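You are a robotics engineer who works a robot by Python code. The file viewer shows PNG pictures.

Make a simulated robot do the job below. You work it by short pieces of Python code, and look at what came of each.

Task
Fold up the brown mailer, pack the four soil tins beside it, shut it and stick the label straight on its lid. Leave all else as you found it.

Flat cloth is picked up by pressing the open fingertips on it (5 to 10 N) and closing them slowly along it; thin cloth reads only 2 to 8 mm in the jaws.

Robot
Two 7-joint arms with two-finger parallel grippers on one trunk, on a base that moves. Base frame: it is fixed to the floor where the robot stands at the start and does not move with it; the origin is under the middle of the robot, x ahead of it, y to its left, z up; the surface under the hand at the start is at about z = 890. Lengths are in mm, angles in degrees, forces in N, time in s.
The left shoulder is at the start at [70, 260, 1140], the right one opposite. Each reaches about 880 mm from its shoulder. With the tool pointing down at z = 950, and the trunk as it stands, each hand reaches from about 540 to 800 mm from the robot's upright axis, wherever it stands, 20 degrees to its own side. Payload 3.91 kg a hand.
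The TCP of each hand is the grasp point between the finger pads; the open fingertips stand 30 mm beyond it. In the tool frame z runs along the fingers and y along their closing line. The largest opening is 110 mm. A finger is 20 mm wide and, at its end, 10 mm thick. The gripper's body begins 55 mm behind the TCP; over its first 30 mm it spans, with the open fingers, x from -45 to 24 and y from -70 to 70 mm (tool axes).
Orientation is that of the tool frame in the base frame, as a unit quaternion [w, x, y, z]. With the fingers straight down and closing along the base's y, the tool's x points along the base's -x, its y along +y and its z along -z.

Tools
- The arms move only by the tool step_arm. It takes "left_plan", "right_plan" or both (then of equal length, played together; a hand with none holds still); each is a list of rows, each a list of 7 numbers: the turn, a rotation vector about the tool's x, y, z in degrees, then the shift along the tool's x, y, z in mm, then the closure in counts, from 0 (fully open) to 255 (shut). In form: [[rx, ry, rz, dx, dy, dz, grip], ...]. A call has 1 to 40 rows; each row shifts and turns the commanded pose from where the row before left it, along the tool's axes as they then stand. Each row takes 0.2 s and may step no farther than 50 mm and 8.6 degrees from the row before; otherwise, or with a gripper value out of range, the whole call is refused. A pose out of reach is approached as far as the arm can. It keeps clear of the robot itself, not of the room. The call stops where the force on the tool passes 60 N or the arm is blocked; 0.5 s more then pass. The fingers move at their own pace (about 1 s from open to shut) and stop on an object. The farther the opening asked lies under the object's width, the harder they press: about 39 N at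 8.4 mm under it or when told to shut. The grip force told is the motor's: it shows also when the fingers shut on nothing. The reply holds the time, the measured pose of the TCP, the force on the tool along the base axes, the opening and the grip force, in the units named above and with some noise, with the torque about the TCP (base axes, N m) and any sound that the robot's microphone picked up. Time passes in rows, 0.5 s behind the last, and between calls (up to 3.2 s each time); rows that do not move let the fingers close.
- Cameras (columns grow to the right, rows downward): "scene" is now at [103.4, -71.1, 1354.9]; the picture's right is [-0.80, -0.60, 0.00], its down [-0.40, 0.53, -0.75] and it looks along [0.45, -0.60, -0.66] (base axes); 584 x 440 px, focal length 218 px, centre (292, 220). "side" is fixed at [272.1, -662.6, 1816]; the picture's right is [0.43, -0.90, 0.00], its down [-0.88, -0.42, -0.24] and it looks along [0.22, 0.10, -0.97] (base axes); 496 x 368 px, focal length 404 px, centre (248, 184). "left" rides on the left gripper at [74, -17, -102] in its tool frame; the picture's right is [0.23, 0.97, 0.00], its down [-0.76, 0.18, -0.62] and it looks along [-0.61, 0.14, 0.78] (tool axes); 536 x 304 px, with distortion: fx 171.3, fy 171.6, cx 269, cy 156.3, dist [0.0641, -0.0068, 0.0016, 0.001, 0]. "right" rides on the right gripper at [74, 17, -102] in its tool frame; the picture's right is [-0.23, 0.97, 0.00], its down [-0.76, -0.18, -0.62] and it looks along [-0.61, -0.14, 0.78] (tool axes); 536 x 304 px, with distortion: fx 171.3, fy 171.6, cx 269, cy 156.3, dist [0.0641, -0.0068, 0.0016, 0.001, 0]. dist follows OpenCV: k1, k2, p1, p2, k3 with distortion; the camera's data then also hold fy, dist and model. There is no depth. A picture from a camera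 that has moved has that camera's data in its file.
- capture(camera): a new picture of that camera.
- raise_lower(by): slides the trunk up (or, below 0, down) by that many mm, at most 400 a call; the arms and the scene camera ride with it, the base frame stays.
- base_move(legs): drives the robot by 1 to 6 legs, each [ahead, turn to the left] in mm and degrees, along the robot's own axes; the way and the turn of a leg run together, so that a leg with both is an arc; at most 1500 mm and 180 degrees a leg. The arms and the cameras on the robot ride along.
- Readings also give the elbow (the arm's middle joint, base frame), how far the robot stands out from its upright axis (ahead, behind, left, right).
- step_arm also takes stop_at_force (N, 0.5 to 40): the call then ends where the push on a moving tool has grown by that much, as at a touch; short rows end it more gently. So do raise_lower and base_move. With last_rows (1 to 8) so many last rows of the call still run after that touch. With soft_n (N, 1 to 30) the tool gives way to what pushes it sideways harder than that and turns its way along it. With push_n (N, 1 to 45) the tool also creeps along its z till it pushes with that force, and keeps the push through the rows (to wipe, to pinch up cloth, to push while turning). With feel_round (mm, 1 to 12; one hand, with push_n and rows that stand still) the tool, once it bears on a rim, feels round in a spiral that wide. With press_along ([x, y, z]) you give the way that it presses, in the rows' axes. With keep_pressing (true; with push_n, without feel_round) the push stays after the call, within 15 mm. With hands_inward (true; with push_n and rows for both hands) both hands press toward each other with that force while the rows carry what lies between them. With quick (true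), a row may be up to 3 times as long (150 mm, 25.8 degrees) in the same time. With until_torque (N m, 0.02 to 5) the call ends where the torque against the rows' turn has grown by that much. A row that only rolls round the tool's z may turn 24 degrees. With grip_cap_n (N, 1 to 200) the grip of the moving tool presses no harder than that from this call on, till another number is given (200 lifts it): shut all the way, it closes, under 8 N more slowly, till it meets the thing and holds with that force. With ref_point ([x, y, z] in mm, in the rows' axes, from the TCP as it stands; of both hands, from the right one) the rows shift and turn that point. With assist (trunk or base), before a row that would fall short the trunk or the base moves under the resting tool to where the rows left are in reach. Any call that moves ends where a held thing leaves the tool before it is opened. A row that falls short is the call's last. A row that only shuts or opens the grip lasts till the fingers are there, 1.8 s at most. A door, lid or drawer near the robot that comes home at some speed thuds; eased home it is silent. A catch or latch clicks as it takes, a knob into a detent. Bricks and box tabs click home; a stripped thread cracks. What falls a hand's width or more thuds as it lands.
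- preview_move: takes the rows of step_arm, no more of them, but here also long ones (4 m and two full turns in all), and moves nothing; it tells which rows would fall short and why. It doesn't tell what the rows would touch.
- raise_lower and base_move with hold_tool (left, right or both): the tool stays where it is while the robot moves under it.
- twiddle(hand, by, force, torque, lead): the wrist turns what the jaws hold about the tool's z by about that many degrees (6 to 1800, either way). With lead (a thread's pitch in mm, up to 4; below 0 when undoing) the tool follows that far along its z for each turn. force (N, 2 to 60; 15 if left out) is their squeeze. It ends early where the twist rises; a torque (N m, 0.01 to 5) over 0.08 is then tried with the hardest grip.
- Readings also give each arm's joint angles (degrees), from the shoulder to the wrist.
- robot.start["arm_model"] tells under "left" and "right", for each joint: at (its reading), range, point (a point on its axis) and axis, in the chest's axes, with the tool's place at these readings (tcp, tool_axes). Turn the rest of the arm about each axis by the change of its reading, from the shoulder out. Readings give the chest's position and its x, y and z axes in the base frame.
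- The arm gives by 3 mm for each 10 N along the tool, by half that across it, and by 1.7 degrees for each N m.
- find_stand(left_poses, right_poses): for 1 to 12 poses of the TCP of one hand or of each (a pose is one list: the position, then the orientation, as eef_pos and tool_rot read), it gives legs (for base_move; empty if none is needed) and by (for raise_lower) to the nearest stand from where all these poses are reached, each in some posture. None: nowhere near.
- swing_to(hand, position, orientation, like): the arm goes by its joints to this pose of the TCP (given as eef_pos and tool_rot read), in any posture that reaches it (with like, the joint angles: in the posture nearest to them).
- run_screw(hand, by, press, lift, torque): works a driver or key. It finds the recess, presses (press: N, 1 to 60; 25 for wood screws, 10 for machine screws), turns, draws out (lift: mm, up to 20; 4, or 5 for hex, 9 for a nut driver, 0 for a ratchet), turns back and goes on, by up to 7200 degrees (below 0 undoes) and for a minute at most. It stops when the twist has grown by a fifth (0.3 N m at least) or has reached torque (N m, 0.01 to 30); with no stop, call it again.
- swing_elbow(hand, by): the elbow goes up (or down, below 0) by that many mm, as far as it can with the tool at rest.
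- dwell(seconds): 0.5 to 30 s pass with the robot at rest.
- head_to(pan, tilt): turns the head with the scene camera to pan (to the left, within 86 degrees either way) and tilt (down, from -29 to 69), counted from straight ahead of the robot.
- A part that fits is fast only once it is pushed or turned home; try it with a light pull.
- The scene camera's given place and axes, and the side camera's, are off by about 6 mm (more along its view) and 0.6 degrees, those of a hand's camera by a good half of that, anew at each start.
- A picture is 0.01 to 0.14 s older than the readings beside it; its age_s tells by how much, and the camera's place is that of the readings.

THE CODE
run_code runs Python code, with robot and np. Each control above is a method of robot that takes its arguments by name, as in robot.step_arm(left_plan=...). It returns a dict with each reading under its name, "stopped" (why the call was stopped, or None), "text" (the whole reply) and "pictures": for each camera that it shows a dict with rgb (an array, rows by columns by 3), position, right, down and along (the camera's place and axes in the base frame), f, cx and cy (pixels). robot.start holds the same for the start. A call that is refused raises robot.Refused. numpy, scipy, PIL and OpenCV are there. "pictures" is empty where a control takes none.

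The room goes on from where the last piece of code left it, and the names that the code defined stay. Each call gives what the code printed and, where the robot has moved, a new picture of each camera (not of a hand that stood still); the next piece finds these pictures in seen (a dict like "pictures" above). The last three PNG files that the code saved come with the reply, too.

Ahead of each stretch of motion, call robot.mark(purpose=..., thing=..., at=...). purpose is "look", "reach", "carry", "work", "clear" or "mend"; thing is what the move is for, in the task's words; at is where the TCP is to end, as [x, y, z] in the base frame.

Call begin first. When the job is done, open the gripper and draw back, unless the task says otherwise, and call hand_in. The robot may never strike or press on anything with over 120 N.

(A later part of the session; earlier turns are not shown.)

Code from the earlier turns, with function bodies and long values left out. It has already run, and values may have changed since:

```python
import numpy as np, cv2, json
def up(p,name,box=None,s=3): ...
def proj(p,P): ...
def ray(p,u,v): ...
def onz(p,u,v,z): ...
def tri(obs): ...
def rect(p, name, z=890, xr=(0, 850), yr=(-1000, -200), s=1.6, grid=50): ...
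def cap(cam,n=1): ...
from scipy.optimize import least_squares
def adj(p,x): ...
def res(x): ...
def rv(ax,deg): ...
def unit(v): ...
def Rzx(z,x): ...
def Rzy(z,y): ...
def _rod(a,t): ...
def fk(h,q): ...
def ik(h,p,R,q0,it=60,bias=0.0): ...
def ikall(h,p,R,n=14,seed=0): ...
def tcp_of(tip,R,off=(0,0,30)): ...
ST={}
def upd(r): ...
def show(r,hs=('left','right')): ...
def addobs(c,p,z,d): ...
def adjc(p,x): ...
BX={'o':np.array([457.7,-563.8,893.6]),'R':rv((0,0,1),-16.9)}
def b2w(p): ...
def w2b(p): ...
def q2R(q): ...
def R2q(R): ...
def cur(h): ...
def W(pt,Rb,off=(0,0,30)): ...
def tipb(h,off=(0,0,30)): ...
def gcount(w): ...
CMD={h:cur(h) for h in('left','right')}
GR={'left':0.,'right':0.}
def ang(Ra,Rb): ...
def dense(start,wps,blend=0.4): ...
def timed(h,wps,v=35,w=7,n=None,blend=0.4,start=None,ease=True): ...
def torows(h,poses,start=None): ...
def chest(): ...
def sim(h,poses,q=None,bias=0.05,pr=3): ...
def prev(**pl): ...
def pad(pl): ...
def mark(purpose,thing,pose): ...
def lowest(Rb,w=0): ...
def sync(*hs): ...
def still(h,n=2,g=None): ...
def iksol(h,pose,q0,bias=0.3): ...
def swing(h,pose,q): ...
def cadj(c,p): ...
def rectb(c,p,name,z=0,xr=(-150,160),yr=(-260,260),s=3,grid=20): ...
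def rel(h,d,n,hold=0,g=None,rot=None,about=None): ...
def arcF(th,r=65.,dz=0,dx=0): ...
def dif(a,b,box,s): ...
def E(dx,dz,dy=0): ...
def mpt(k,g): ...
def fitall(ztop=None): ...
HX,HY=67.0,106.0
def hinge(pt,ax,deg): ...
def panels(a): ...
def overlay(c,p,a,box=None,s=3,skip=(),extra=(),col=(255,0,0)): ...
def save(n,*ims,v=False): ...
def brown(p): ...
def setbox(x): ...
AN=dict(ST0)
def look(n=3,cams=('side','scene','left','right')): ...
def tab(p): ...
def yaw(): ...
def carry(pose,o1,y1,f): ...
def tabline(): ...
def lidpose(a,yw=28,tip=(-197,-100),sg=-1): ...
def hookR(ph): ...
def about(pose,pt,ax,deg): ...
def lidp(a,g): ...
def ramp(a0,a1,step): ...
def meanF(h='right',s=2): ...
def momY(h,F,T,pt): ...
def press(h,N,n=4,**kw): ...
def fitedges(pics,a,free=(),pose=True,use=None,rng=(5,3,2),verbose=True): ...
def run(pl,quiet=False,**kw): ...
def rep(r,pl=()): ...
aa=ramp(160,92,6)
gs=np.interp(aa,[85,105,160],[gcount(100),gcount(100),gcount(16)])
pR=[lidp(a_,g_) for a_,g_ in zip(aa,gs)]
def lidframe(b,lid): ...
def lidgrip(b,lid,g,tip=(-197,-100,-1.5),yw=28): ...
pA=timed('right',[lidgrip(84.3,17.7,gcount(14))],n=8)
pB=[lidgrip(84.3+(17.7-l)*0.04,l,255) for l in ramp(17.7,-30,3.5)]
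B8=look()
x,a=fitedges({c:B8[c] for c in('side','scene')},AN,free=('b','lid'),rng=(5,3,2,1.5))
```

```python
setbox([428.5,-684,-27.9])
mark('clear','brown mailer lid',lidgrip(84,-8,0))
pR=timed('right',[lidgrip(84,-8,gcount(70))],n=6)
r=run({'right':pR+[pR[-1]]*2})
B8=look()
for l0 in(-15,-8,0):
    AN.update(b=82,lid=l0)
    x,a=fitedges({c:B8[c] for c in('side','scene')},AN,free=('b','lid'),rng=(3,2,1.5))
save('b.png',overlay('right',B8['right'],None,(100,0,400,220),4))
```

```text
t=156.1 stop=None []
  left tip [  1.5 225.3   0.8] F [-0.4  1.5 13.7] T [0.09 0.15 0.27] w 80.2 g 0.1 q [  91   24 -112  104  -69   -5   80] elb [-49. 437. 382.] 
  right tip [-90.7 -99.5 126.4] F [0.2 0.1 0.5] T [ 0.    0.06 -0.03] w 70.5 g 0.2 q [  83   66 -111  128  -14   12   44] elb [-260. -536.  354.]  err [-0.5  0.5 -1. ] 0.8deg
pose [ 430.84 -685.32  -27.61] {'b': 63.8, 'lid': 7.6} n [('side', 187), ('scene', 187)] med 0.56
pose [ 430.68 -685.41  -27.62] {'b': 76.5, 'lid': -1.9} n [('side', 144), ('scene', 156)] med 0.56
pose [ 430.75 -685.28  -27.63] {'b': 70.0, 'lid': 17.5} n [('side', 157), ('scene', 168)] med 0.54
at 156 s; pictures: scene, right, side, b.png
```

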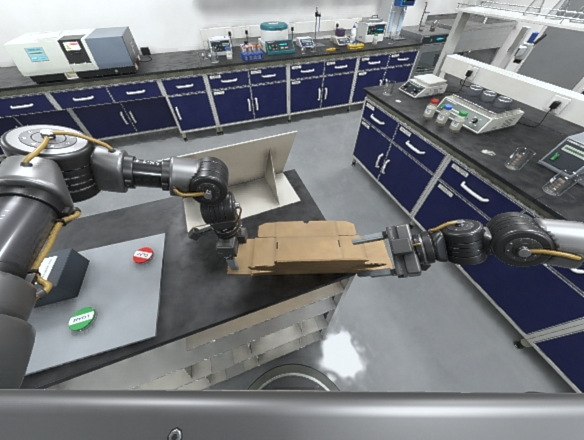

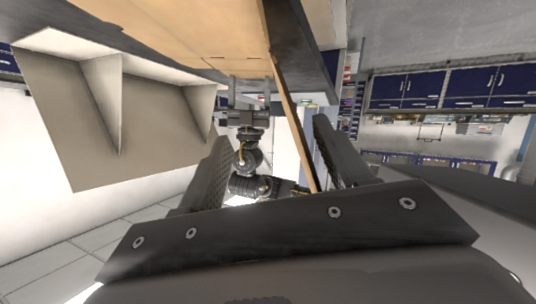

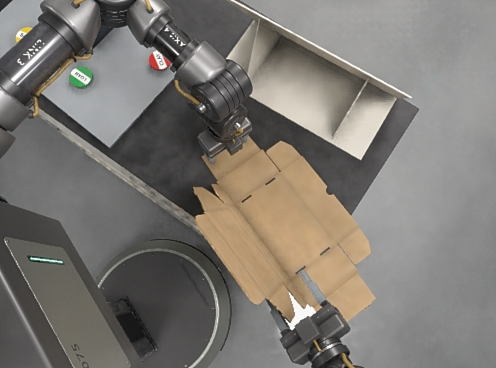

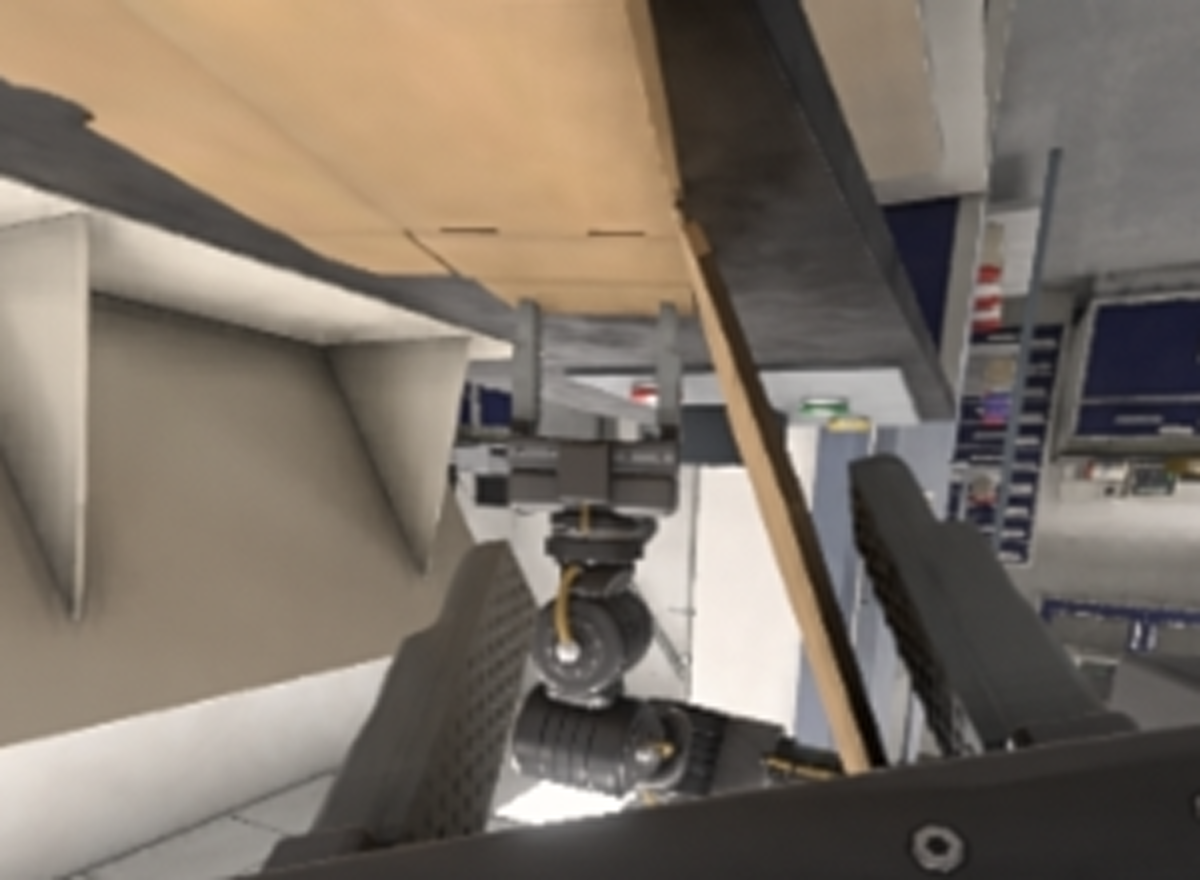

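```python
setbox([430.7,-685.35,-27.6])
def fitpts(picks,a,free,pose=False):
    "picks: (cam,pic,panel,vertex,u,v)"
    base=np.r_[BX['o'][:2],yaw(),[a[k] for k in free]];act=np.arange(len(base))[(0 if pose else 3):]
    def res(d):
        x=base.copy();x[act]+=d;b=dict(a);b.update(zip(free,x[3:]));P=panels(b);R=rv((0,0,1),x[2]);o=np.r_[x[:2],BX['o'][2]]
        return np.r_[np.concatenate([proj(cadj(c,p),o+R@P[n][i])[0]-(u,v) for c,p,n,i,u,v in picks]),d/100]
    s=least_squares(res,np.zeros(len(act)),loss='soft_l1');x=base.copy();x[act]+=s.x;b=dict(a);b.update({k:round(float(v),1) for k,v in zip(free,x[3:])})
    print(x[:3].round(1),{k:b[k] for k in free},s.fun[:2*len(picks)].round(1));return x[:3],b
ims=[]
for b0,l0 in((72,-3),(78,-10)):
    AN.update(b=b0,lid=l0,tuck=0,dR=0);ims.append(overlay('right',B8['right'],AN,(220,0,360,200),5))
save('a.png',*ims)
save('b.png',overlay('side',B8['side'],None,(185,160,330,340),6),overlay('side',B8['side'],AN,(185,160,330,340),5))
```

```text
at 156 s; pictures: a.png, b.png
```

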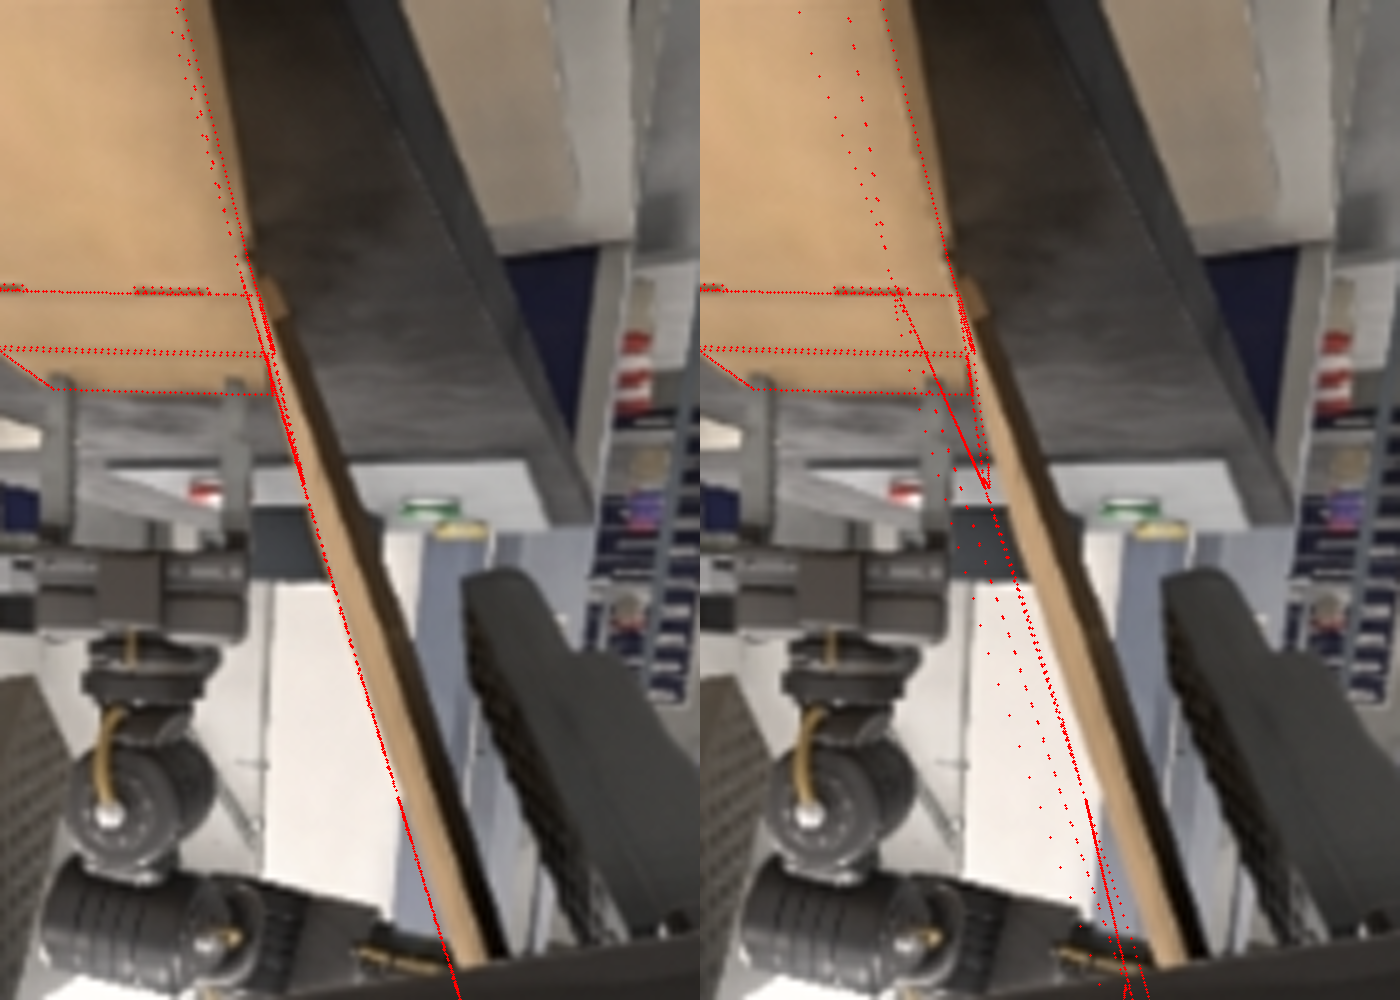

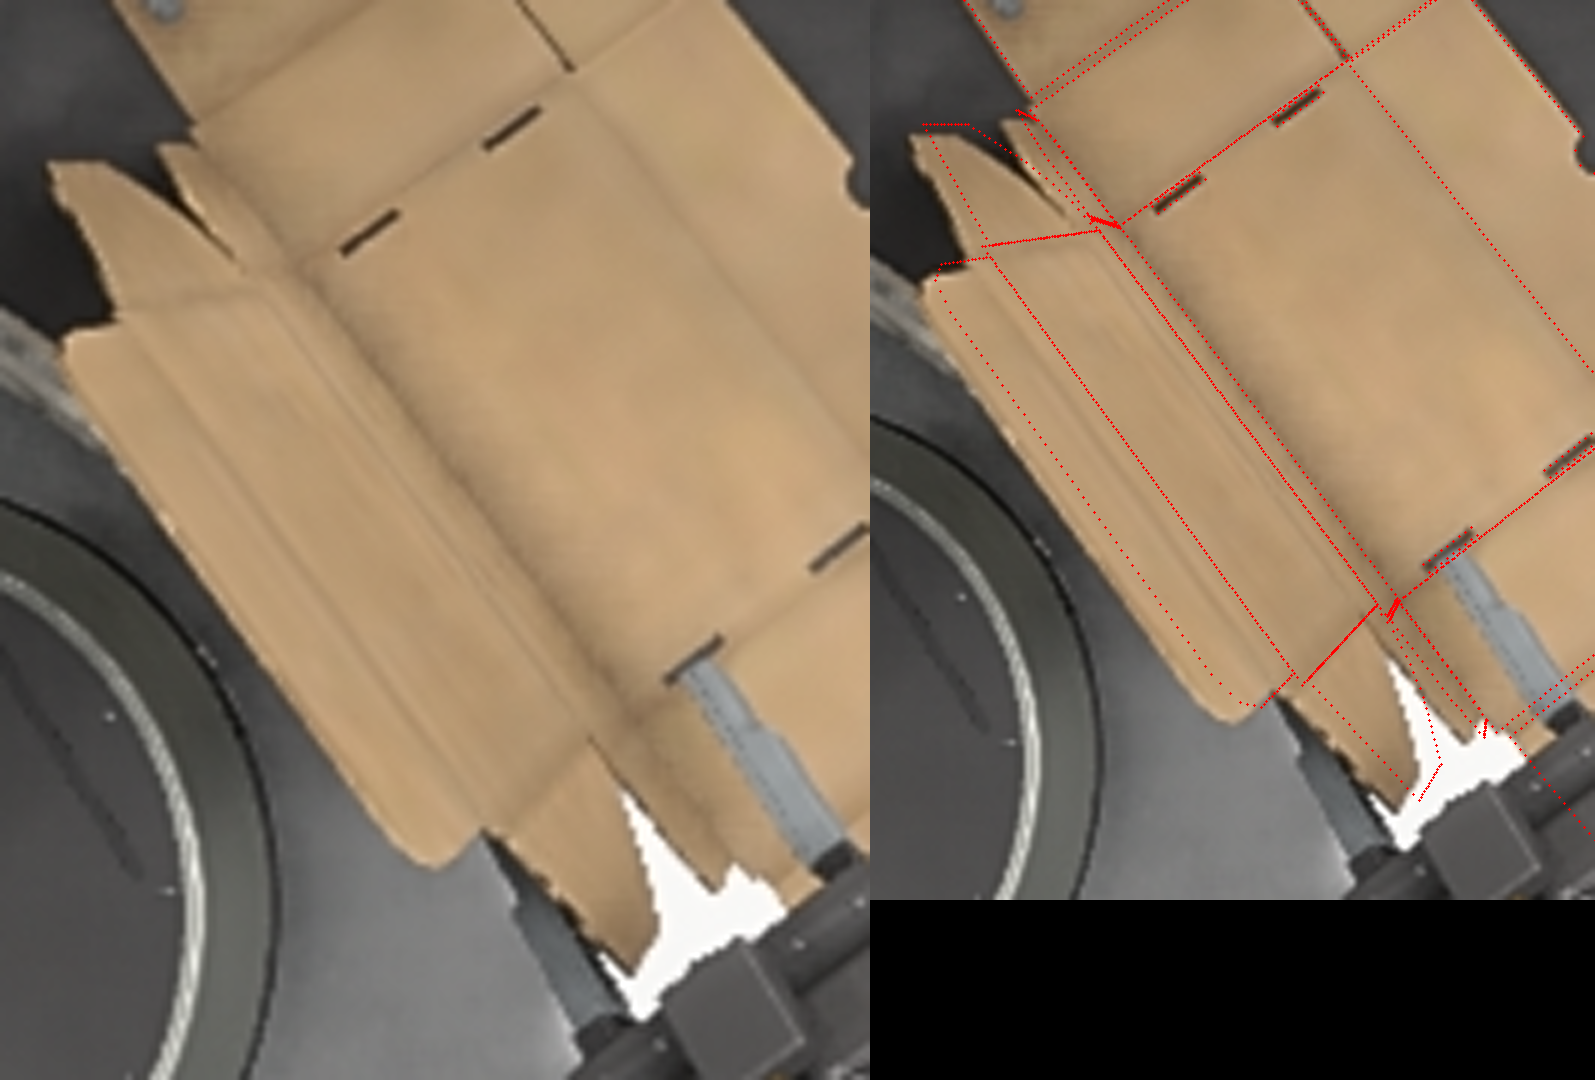

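```python
pA=timed('right',[lidgrip(71,-1,gcount(14))],n=5)
mark('work','brown mailer lid',lidgrip(82,31,0))
r=run({'right':pA},quiet=True)
r=run({'right':still('right',2,255)},grip_cap_n=15,quiet=True)
pB=[lidgrip(71+(l+1)/32*11,l,255) for l in ramp(-1,31,3.5)]
r=run({'right':pB+[pB[-1]]*2},stop_at_force=12)
pR=timed('right',[lidgrip(80,12,gcount(70))],n=6)
r=run({'right':pR+[pR[-1]]*2})
B8=look()
AN.update(b=79,lid=11)
x,a=fitedges({c:B8[c] for c in('side','scene')},AN,free=('b','lid'),rng=(3,2,1.5));setbox(x)
x,a=fitedges({c:B8[c] for c in('side','scene','right')},AN,free=('b','lid'),rng=(3,2,1.5),pose=False)
save('a.png',overlay('right',B8['right'],a,(200,0,360,200),4),overlay('side',B8['side'],a,(185,130,380,340),3.8))
save('b.png',overlay('scene',B8['scene'],a,(215,195,405,290),6))
```

```text
t=164.3 stop=None []
  left tip [ -1.5 224.5   1.2] F [ 0.  -0.4 13.9] T [ 0.01  0.13 -0.26] w 80.2 g 0.1 q [  91   24 -112  105  -69   -5   80] elb [-47. 442. 382.] 
  right tip [-53.7 -99.5 125.2] F [ 1.8 -0.3  0.5] T [ 0.3  -0.29 -0.21] w 2.6 g 16.7 q [  85   54 -109  107  -23   39   76] elb [-201. -495.  359.]  err [-0.   0.5  0.2] 1.3deg
t=166.0 stop=None []
  left tip [ -1.5 224.5   1.2] F [-0.2 -0.2 13.8] T [ 0.06  0.11 -0.26] w 80.3 g 0.1 q [  91   24 -112  105  -69   -5   80] elb [-49. 441. 383.] 
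  right tip [-77.7 -98.3 128.1] F [-0.   0.1  0.6] T [-0.01 -0.03  0.01] w 69.9 g 0.0 q [  87   61 -111  120  -19   23   60] elb [-237. -521.  364.]  err [ 0.3  1.8 -0.6] 0.9deg
pose [ 426.56 -683.24  -28.47] {'b': 76.3, 'lid': 15.3} n [('side', 168), ('scene', 199)] med 0.79
pose [ 426.56 -683.24  -28.47] {'b': 78.6, 'lid': 11.9} n [('side', 162), ('scene', 199), ('right', 121)] med 0.89
at 166 s; pictures: scene, right, side, a.png, b.png
```

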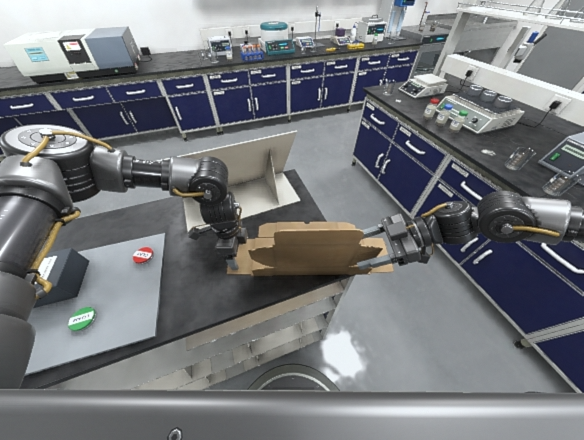

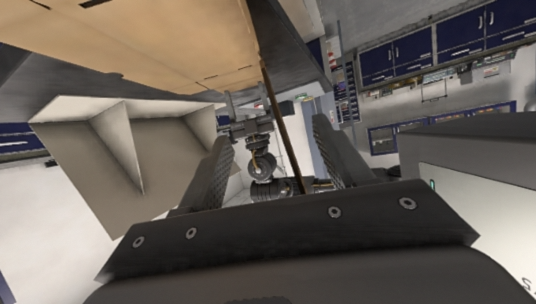

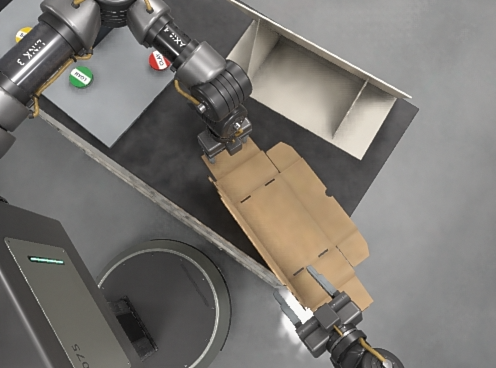

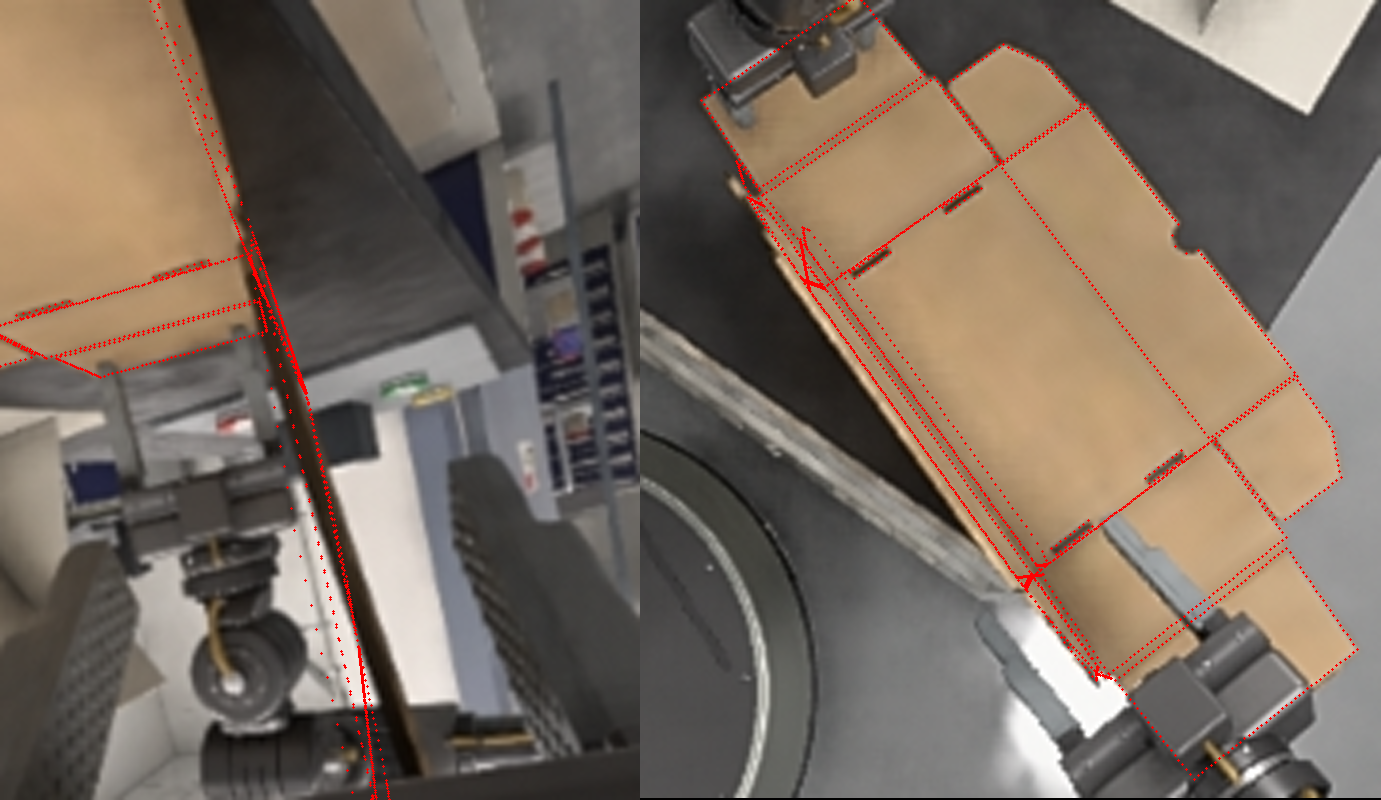

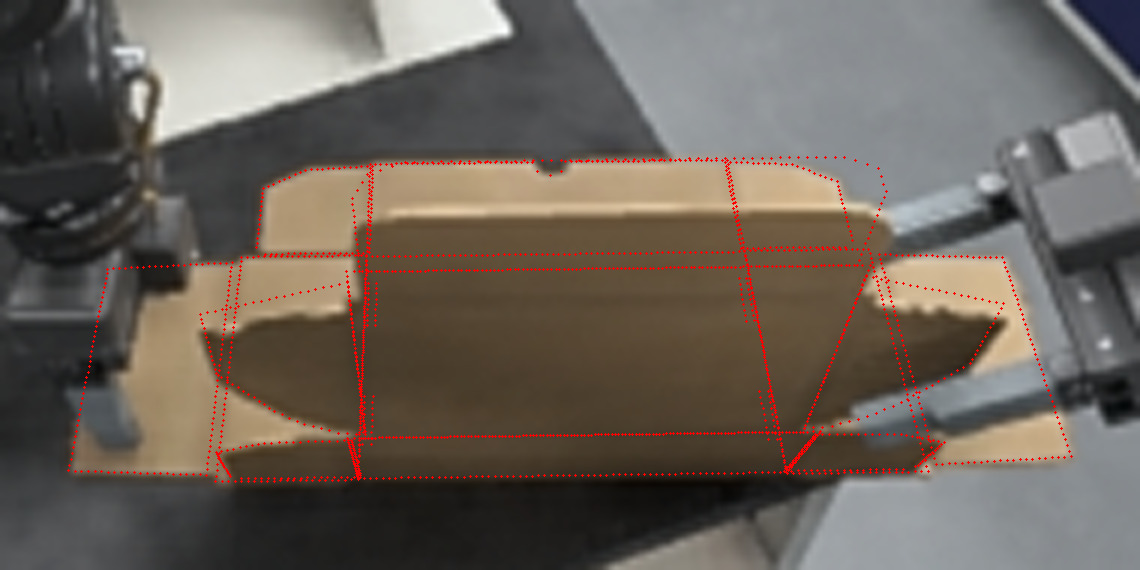

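```python
def zp(c,p,box,s,lst,dx=0,dy=0): return [(c,p,n,i,box[0]+(u-dx)/s,box[1]+(v-dy)/s) for n,i,u,v in lst]
pk=zp('scene',B8['scene'],(215,195),6,[('dL',5,199,331),('dR',5,1007,320),('eBL',3,218,452)])+zp('side',B8['side'],(185,130),3.8,[('dL',5,732,177)],dx=640)
_,a=fitpts(pk,AN,('b','lid'))
x,a=fitedges({c:B8[c] for c in('side','scene','right')},a,free=('b','lid'),rng=(1.5,1),pose=False);AN.update(a)
save('a.png',overlay('right',B8['right'],a,(200,0,360,200),4),overlay('side',B8['side'],a,(185,130,380,340),3.8))
save('b.png',overlay('scene',B8['scene'],a,(215,195,405,290),6))
```

```text
[ 426.6 -683.2  -28.5] {'b': 78.4, 'lid': 8.3} [-0.1 -0.2  0.3 -0.1 -0.3  0.1 -1.6 -2.1]
pose [ 426.56 -683.24  -28.47] {'b': 78.7, 'lid': 6.8} n [('side', 158), ('scene', 169), ('right', 82)] med 0.71
at 166 s; pictures: a.png, b.png
```

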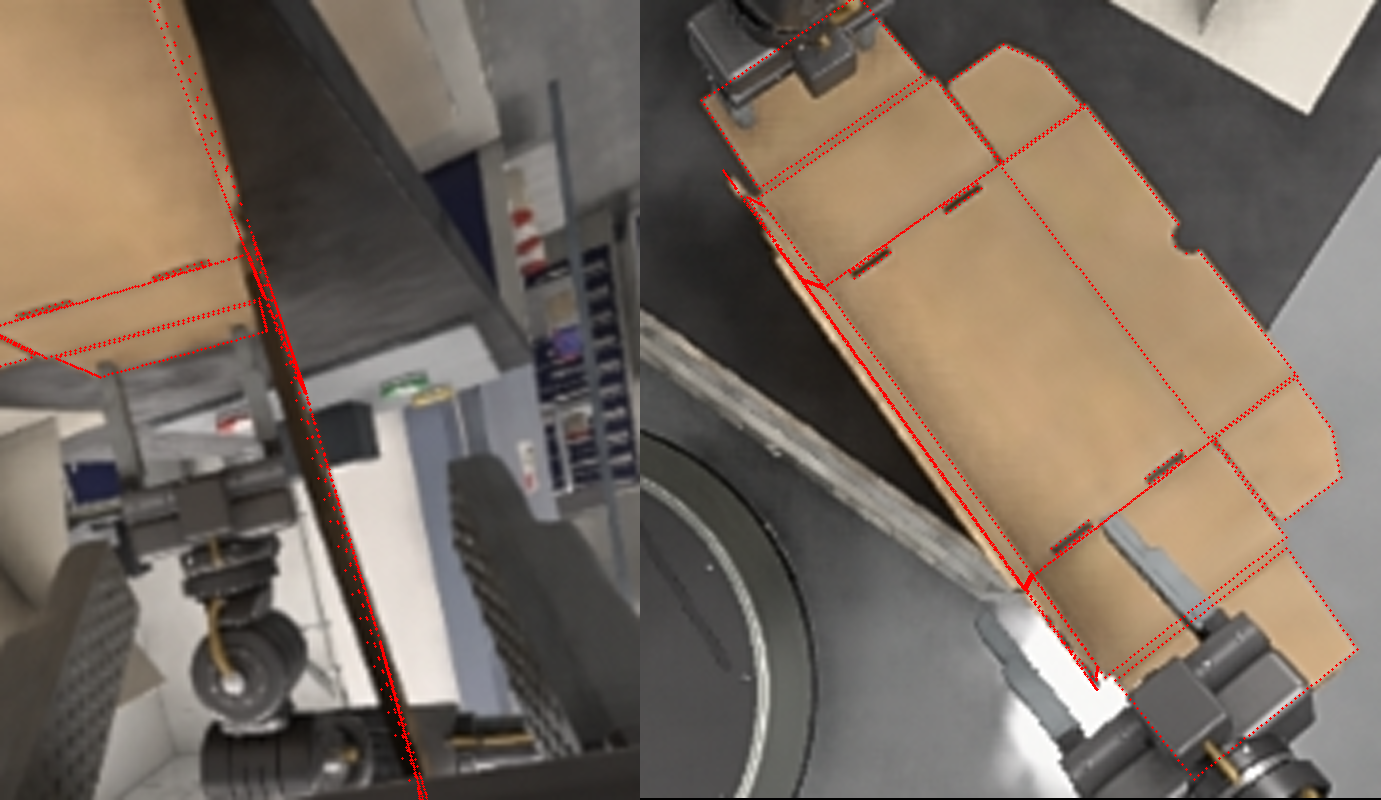

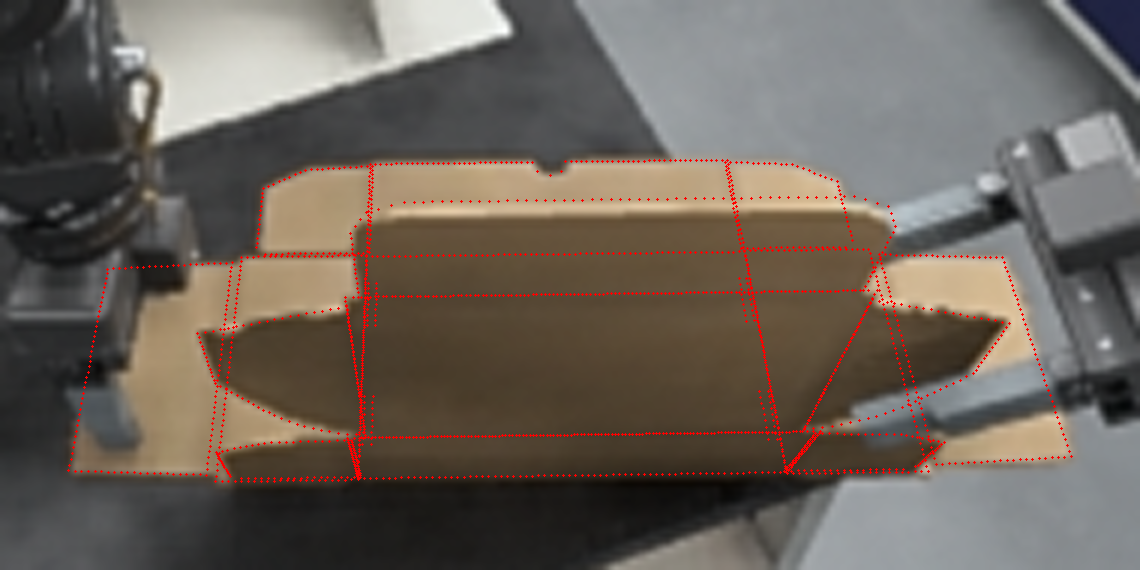

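```python
RHV=Rzx((0,0,-1),(1,0,0))
def frontP(th,ph,e,g,dx=0,Y=-96,r=67.):
    "outer pad on the wall: edge contact with e mm of finger beyond it, or tip on the face once the wall is steeper than the pad"
    t=np.radians(th);u=np.array([np.cos(t),0,np.sin(t)]);n=np.array([np.sin(t),0,-np.cos(t)]);h=np.array([HX,Y,-1.5]);R=hookR(ph)
    if th<=90-ph: return W(h+r*u+1.5*n+[dx,0,0],R,(0,-g/2,30-e))+(gcount(g),)
    return W(h+(r-e)*u+1.5*n+[dx,0,0],R,(0,-g/2,30))+(gcount(g),)
PH=24;G0=76
p,R=CMD['right']
w1=(p-R[:,2]*85,R)
w2=W((20,-235,125),Rzx((-0.05,0.45,-1),(0.1,-1,-0.3)))
hpre=frontP(0,PH,-22,G0,dx=5)
pR=timed('right',[w1,w2+(gcount(G0),),(hpre[0]+BX['R']@np.array([0,-15,35]),hpre[1]),hpre],v=30,w=7)
pL=timed('left',[(CMD['left'][0]+[0,0,40],CMD['left'][1]),W((12,160,50),Rzx((0,0,-1),(1,0.35,0))),W((-5,38,35),RHV)+(gcount(100),),W((-5,38,5),RHV)],v=25,w=8)
ths=np.r_[0,1.5,4,8,13,19,26,34,42,50,58,66,74,82,90,98,106,114,122,129,135,139,141.5]
def foldF(th):
    return frontP(th,np.interp(th,[15,80],[PH,0]),np.interp(th,[20,90],[23,14]),np.interp(th,[66,106],[G0,32]),dx=np.interp(th,[0,4,45,70],[0,-1.5,-1.5,0]))
pF=[foldF(t) for t in ths]
print(len(pR),len(pL));q=sim('right',pR,pr=4);sim('right',[frontP(0,PH,23,G0,dx=3)]+pF,q=q,pr=4);sim('left',pL,pr=5)
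pl=pad({'right':pR,'left':pL});prev(**pl)
prev(right=pR[::2]+[pR[-1],frontP(0,PH,23,G0,dx=3)]+pF[::2],left=pad({'a':pL[::2]+[pL[-1]],'b':pR[::2]+[0,0]+pF[::2]})['a']);
```

```text
17 17
0 [  86   62 -109  119  -21   25   61] err 0.0 marg 25 elbow [-231. -528.  364.] wr [ -92. -358.  284.]
4 [  93   65 -102  112  -42   33   54] err 0.0 marg 32 elbow [-249. -539.  393.] wr [ -66. -398.  354.]
8 [ 100   47 -106   97  -64   25   48] err 0.0 marg 20 elbow [-155. -466.  430.] wr [  22. -318.  394.]
12 [  99   11 -124   58  -75   42   42] err 0.0 marg 9 elbow [ -52. -257.  433.] wr [ 138. -142.  360.]
14 [  97  -10 -147   40  -52   76   55] err 163.5 marg 0 elbow [ -53. -130.  411.] wr [144. -33. 329.]
15 [  95  -11 -147   39  -47   76   60] err 183.5 marg 0 elbow [ -54. -124.  400.] wr [141. -26. 316.]
16 [  95  -11 -147   38  -46   76   62] err 188.3 marg 0 elbow [ -54. -122.  394.] wr [141. -24. 309.]
0 [  89  -10 -147   37  -53   69   56] err 122.9 marg 0 elbow [ -55. -127.  361.] wr [135. -32. 262.]
1 [  89  -10 -147   37  -56   68   54] err 105.4 marg 0 elbow [ -55. -127.  359.] wr [135. -34. 259.]
2 [  89  -10 -147   37  -57   67   53] err 100.0 marg 0 elbow [ -55. -128.  359.] wr [136. -34. 260.]
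3 [  89  -10 -147   37  -58   67   52] err 90.7 marg 0 elbow [ -54. -129.  361.] wr [136. -35. 262.]
4 [  90  -10 -147   38  -59   67   52] err 83.2 marg 0 elbow [ -54. -130.  364.] wr [137. -36. 265.]
5 [  91  -10 -147   39  -60   66   51] err 71.3 marg 0 elbow [ -53. -131.  368.] wr [137. -37. 269.]
6 [  92   -8 -147   42  -64   60   50] err 3.7 marg 0 elbow [ -50. -145.  376.] wr [137. -52. 272.]
8 [  95    1 -129   56  -69   39   53] err 0.0 marg 15 elbow [ -46. -195.  402.] wr [124. -67. 305.]
12 [  98   13 -117   84  -68   15   69] err 0.0 marg 16 elbow [ -54. -271.  429.] wr [ 64. -89. 341.]
16 [  99   16 -115   95  -67    7   76] err 0.0 marg 17 elbow [ -59. -292.  434.] wr [ 32. -94. 348.]
20 [  98   18 -114  100  -67    4   80] err 0.0 marg 17 elbow [ -60. -299.  427.] wr [ 14. -95. 338.]
23 [  97   18 -114  101  -67    2   81] err 0.0 marg 17 elbow [ -60. -301.  420.] wr [  8. -96. 330.]
0 [  91   24 -112  105  -69   -4   80] err 0.0 marg 15 elbow [-52. 437. 387.] wr [  7. 227. 302.]
5 [  98   19 -114  105  -67    2   54] err 0.0 marg 17 elbow [-45. 408. 429.] wr [  4. 196. 340.]
10 [  99   10 -115  100  -65    5   18] err 0.0 marg 19 elbow [-37. 348. 439.] wr [  1. 138. 344.]
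15 [  94   -5 -115   88  -64    6    4] err 0.0 marg 18 elbow [-39. 250. 407.] wr [-13.  38. 310.]
16 [  93   -5 -115   87  -65    5    3] err 0.0 marg 18 elbow [-39. 250. 399.] wr [-11.  38. 302.]
right hand would fall short: row 15, 16 (row 15: joint 3 at its end (1 is at the shoulder); short by 19.0 mm and 3.0 degrees; another posture of the arm reaches the last pose; with assist the robot looks for a place from which the rows are in reach)
right hand would fall short: row 8, 9, 10, 11, 12, 13, 14 (row 8: joint 3 at its end (1 is at the shoulder); short by 18.0 mm and 3.0 degrees; another posture of the arm reaches the last pose; with assist the robot looks for a place from which the rows are in reach)
at 166 s; pictures: scene, side
```

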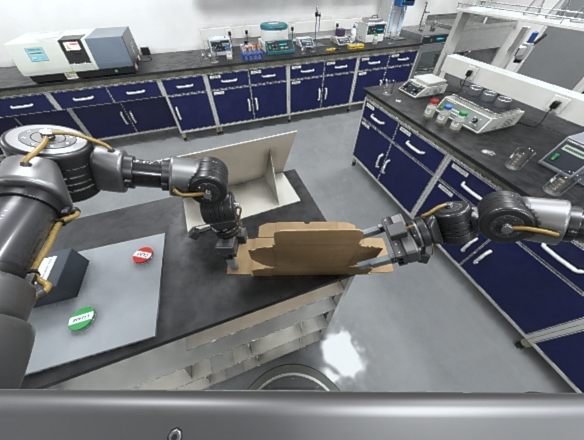

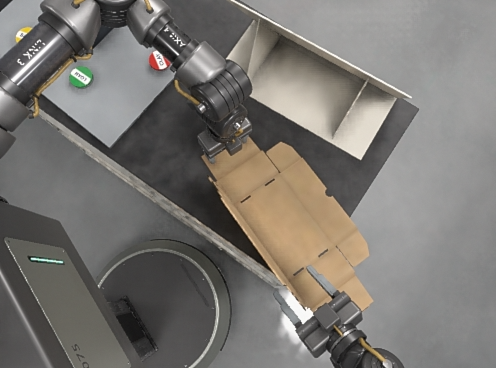

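```python
def hookR(ph,ln=0):
    R=Rzx((-np.tan(np.radians(ph)),0,-1),(0,-1,0))
    return R@rv((0,1,0),-ln) if ln else R
print(hookR(20,15).round(2))
def frontP(th,ph,e,g,dx=0,Y=-98,r=67.,ln=0):
    t=np.radians(th);u=np.array([np.cos(t),0,np.sin(t)]);n=np.array([np.sin(t),0,-np.cos(t)]);h=np.array([HX,Y,-1.5]);R=hookR(ph,ln)
    if th<=90-ph: return W(h+r*u+1.5*n+[dx,0,0],R,(0,-g/2,30-e))+(gcount(g),)
    return W(h+(r-e)*u+1.5*n+[dx,0,0],R,(0,-g/2,30))+(gcount(g),)
for ph in(20,24,28):
  for ln in(0,10,20):
    for dz in(0,50):
        p=frontP(0,ph,23,110,dx=4,ln=ln);q,e,m,el=iksol('right',(p[0]+[0,0,dz],p[1]),[91,0,-130,50,-70,45,55],bias=0.15);print(ph,ln,dz,q.round(),round(e),round(m))
```

```text
[[-0.09 -0.94 -0.33]
 [-0.97  0.    0.26]
 [-0.24  0.34 -0.91]]
20 0 0 [  90.   -4. -135.   45.  -70.   46.   47.] 0 12
20 0 50 [  96.   -1. -134.   52.  -71.   47.   50.] 0 13
20 10 0 [  89.    4. -125.   49.  -68.   42.   47.] 0 16
20 10 50 [  95.    7. -125.   56.  -68.   44.   51.] 0 16
20 20 0 [  86.   11. -117.   53.  -65.   42.   47.] 0 19
20 20 50 [  92.   14. -117.   60.  -65.   43.   52.] 0 19
24 0 0 [  90.   -8. -147.   41.  -63.   61.   50.] 23 0
24 0 50 [  97.   -6. -146.   48.  -66.   61.   50.] 0 1
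24 10 0 [  89.   -0. -137.   44.  -64.   56.   48.] 0 10
24 10 50 [  95.    2. -134.   50.  -67.   56.   49.] 0 13
24 20 0 [  87.    7. -126.   46.  -63.   53.   47.] 0 21
24 20 50 [  93.    9. -124.   54.  -65.   53.   50.] 0 19
28 0 0 [  91.  -10. -147.   40.  -52.   73.   57.] 146 0
28 0 50 [  97.  -10. -147.   45.  -57.   73.   54.] 115 0
28 10 0 [  90.   -4. -147.   41.  -54.   69.   55.] 20 0
28 10 50 [  96.   -2. -146.   47.  -58.   69.   54.] 0 1
28 20 0 [  88.    3. -137.   42.  -56.   66.   52.] 0 10
28 20 50 [  94.    5. -134.   49.  -60.   65.   52.] 0 13
at 166 s; pictures: none, as the robot has not moved
```

```python
PH=24;LN=15;G0=110
def foldF(th):
    return frontP(th,np.interp(th,[15,80],[PH,0]),np.interp(th,[20,90],[23,14]),np.interp(th,[58,106],[G0,32]),dx=np.interp(th,[0,4,45,70],[0,-1.5,-1.5,0]),Y=np.interp(th,[20,70],[-100,-96]),ln=np.interp(th,[20,90],[LN,0]))
hk0=frontP(0,PH,23,G0,dx=4,Y=-100,ln=LN)
hpre=(hk0[0]+BX['R']@np.array([2,-45,6]),hk0[1],0)
w2=W((10,-235,120),Rzx((-0.05,0.5,-1),(0.1,-1,-0.3)))
pR=timed('right',[w1,w2+(0,),(hpre[0]+BX['R']@np.array([0,-20,55]),hpre[1]),hpre],v=30,w=7)
pF=[foldF(t) for t in ths]
print(len(pR),len(pL));q=sim('right',pR,pr=4);sim('right',[hk0]+pF,q=q,pr=4)
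for p in pR[-7:]+[hk0]:print([w2b(p[0]+p[1]@np.array(o)).round().tolist() for o in((0,-55,30),(0,55,30))])
r0=prev(right=pR[::2]+[pR[-1],hk0]+pF[::2],left=pad({'a':pL[::2]+[pL[-1]],'b':pR[::2]+[0,0]+pF[::2]})['a'])
assert 'every row' in r0['text']
mark('reach','brown mailer front wall',hk0)
r=run({'right':pR,'left':pL})
r=press('left',17,n=4)
B8=look()
x,a=fitedges({c:B8[c] for c in('side','scene','right')},AN,rng=(2,1.5))
save('a.png',overlay('right',B8['right'],AN,None,3,extra=tabline()))
```

```text
15 17
0 [  86   62 -109  119  -21   25   61] err 0.0 marg 25 elbow [-231. -528.  365.] wr [ -92. -358.  285.]
4 [  93   65 -103  112  -43   33   54] err 0.0 marg 32 elbow [-248. -538.  394.] wr [ -64. -398.  355.]
8 [  98   44 -108   92  -65   28   47] err 0.0 marg 19 elbow [-139. -450.  424.] wr [  42. -309.  378.]
12 [  92    9 -130   47  -71   55   39] err 0.0 marg 13 elbow [ -49. -248.  383.] wr [ 154. -170.  295.]
14 [  89    7 -132   44  -67   55   41] err 0.0 marg 15 elbow [ -48. -236.  363.] wr [ 152. -161.  267.]
0 [  88    3 -130   43  -67   54   45] err 0.0 marg 17 elbow [ -47. -209.  356.] wr [ 148. -120.  262.]
4 [  89    6 -127   48  -67   51   47] err 0.0 marg 17 elbow [ -47. -224.  367.] wr [ 143. -124.  273.]
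8 [  93   14 -116   67  -67   33   56] err 0.0 marg 17 elbow [ -53. -275.  394.] wr [ 113. -131.  313.]
12 [  96   18 -112   88  -67   13   69] err 0.0 marg 17 elbow [ -60. -303.  418.] wr [  56. -115.  342.]
16 [  98   17 -114   95  -68    6   76] err 0.0 marg 16 elbow [ -59. -294.  431.] wr [ 31. -94. 348.]
20 [  97   18 -114  100  -67    3   80] err 0.0 marg 17 elbow [ -60. -299.  425.] wr [ 14. -95. 338.]
23 [  97   18 -114  101  -67    2   81] err 0.0 marg 17 elbow [ -60. -301.  420.] wr [  8. -96. 330.]
[[83.0, -209.0, 97.0], [-26.0, -218.0, 110.0]]
[[99.0, -194.0, 78.0], [-8.0, -200.0, 101.0]]
[[114.0, -178.0, 59.0], [9.0, -182.0, 92.0]]
[[126.0, -162.0, 37.0], [24.0, -163.0, 79.0]]
[[131.0, -149.0, 11.0], [30.0, -149.0, 55.0]]
[[131.0, -142.0, -9.0], [30.0, -142.0, 36.0]]
[[131.0, -139.0, -17.0], [30.0, -139.0, 27.0]]
[[129.0, -94.0, -23.0], [28.0, -94.0, 21.0]]
every row is in reach
t=170.4 stop=None []
  left tip [-6.3 38.   1.6] F [-0.4 -0.1  0.7] T [-0.01  0.   -0.01] w 99.3 g 0.0 q [  93   -5 -116   87  -64    4    4] elb [-38. 251. 398.]  err [-1.4 -0.  -3.4] 0.2deg
  right tip [  82.6 -141.1    5.7] F [-1.   1.   0.4] T [-0.   -0.01  0.01] w 109.9 g 0.0 q [  90    8 -134   48  -62   54   46] elb [ -48. -240.  375.]  err [ 1.6 -2.   0.8] 0.6deg
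t=171.4 stop=None []
  left tip [-5.8 38.3  0.3] F [ 0.8  2.5 17. ] T [ 0.01  0.05 -0.04] w 98.9 g 0.0 q [  93   -5 -116   87  -64    4    4] elb [-39. 248. 399.]  err [-1.   0.2 -4.7] 0.5deg
  right tip [  79.6 -139.7    7.7] F [-0.7 -0.4 -0.2] T [-0.01 -0.02  0.02] w 109.9 g 0.1 q [  90    8 -134   49  -62   54   46] elb [ -46. -245.  374.] 
pose [ 425.92 -682.17  -28.52] {} n [('side', 200), ('scene', 217), ('right', 75)] med 0.87
at 171 s; pictures: scene, right, left, side, a.png
```

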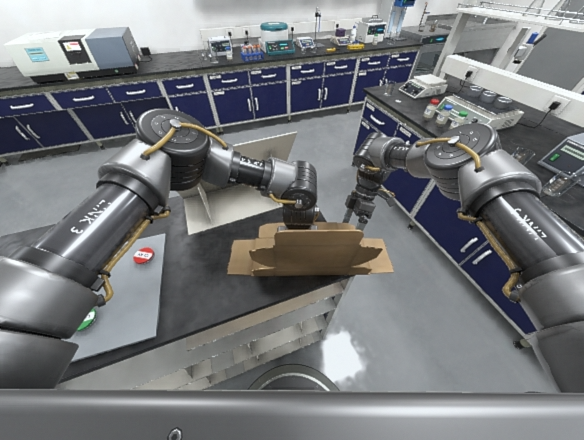

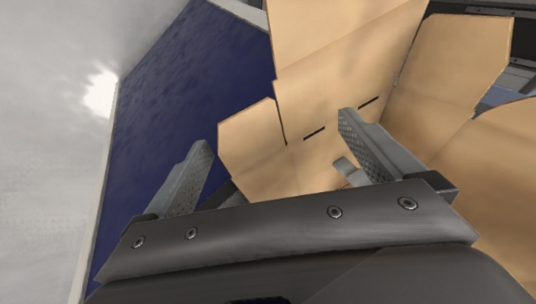

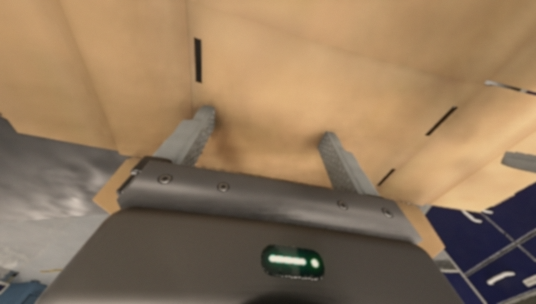

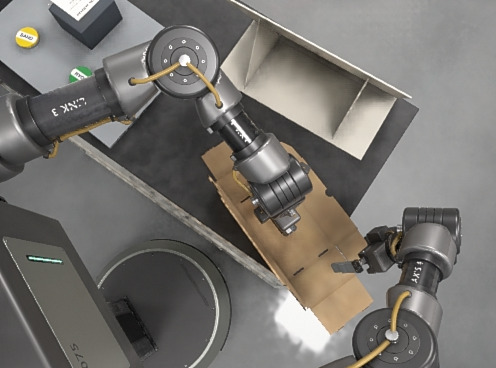

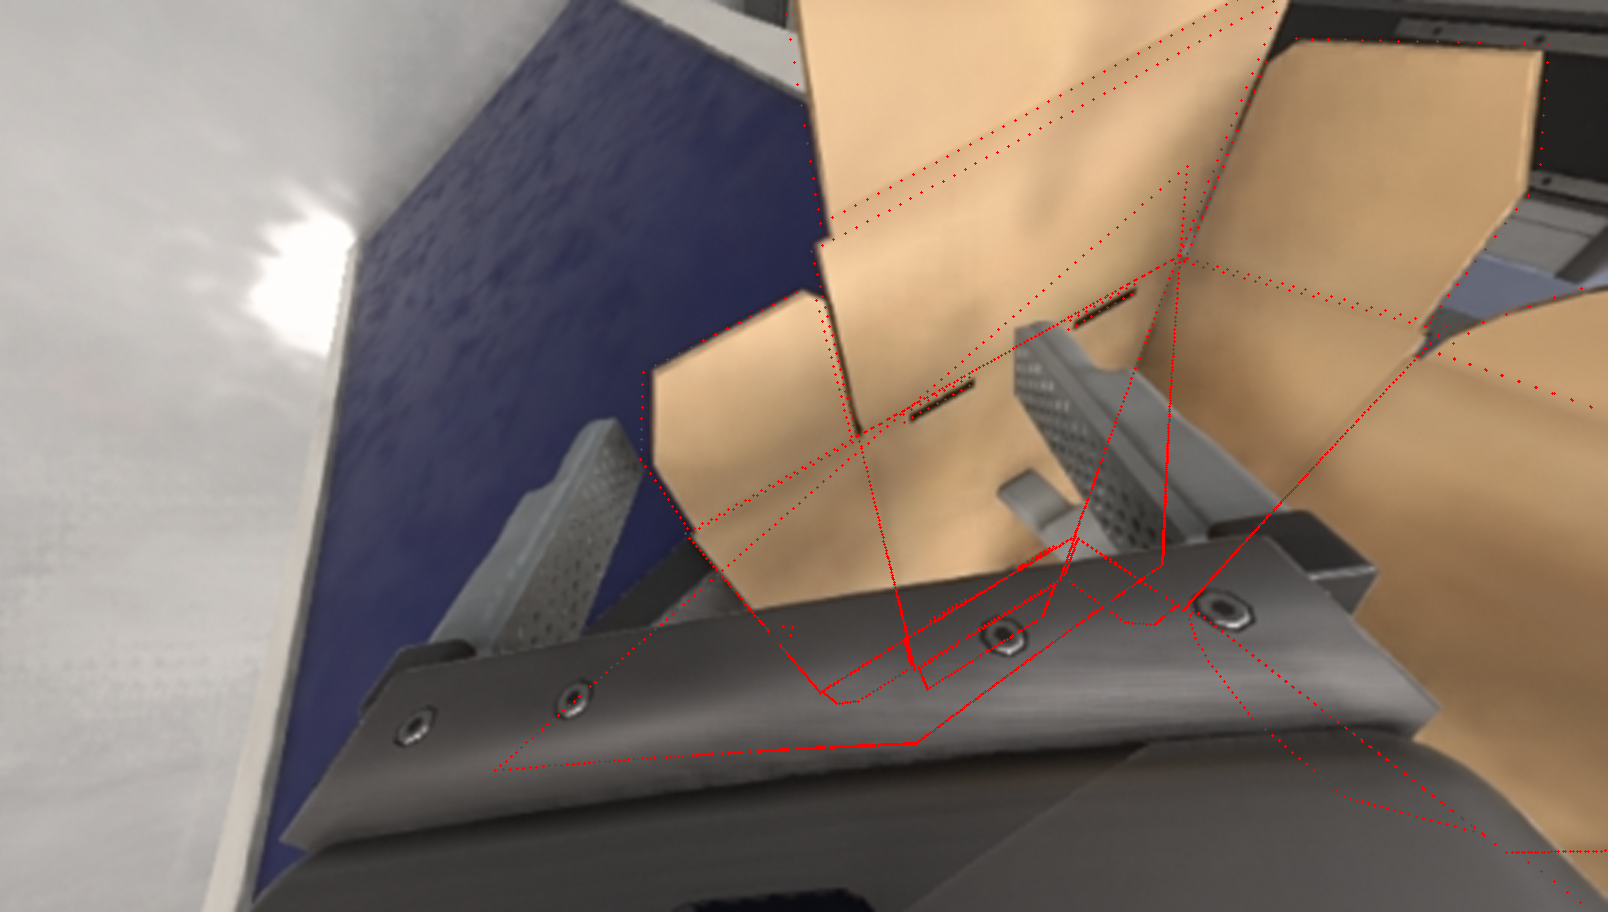

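```python
setbox(x)
hk0=frontP(0,PH,23,G0,dx=4,Y=-100,ln=LN)
pF=[foldF(t) for t in ths]
r=run({'right':timed('right',[hk0],v=5,ease=False)},stop_at_force=5)
assert not r['stopped']
mark('work','brown mailer front wall',pF[-1])
pA=timed('right',[pF[0]],n=1)+[foldF(t) for t in np.r_[1.5,4,np.arange(8,41,4)]]
r=run({'right':pA},stop_at_force=14)
B8=look(2)
AN.update(f=36)
x,a=fitedges({c:B8[c] for c in('side','right','left')},AN,free=('f',),rng=(5,3,2))
save('a.png',overlay('right',B8['right'],a,None,3))
```

```text
t=174.4 stop=None []
  left tip [-4.7 37.6  0.3] F [ 1.3  1.5 15.4] T [ 0.05  0.04 -0.02] w 98.9 g 0.0 q [  93   -5 -116   87  -64    4    4] elb [-38. 247. 399.] 
  right tip [ 80.5 -95.    1.7] F [ 0.1 -0.6  0. ] T [ 0.02 -0.01 -0.01] w 109.9 g 0.1 q [  89    4 -131   47  -62   53   49] elb [ -44. -217.  368.]  err [ 1.5 -0.8  2.8] 0.7deg
t=177.2 stop=None []
  left tip [-5.1 37.3  0.3] F [-2.3  3.3 17.1] T [-0.03  0.06 -0.02] w 98.9 g 0.2 q [  93   -5 -116   86  -64    5    3] elb [-38. 247. 399.] 
  right tip [ 61.7 -96.1  34.1] F [ 3.4 -1.7 -2.7] T [-0.08  0.08 -0.1 ] w 110.0 g 0.5 q [  94   15 -117   74  -64   28   61] elb [ -52. -285.  410.]  err [ 1.8 -1.3 -0.8] 1.0deg
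pose [ 420.76 -681.73  -27.72] {'f': 34.9} n [('side', 447), ('right', 59), ('left', 26)] med 1.6
at 177 s; pictures: scene, right, side, a.png
```

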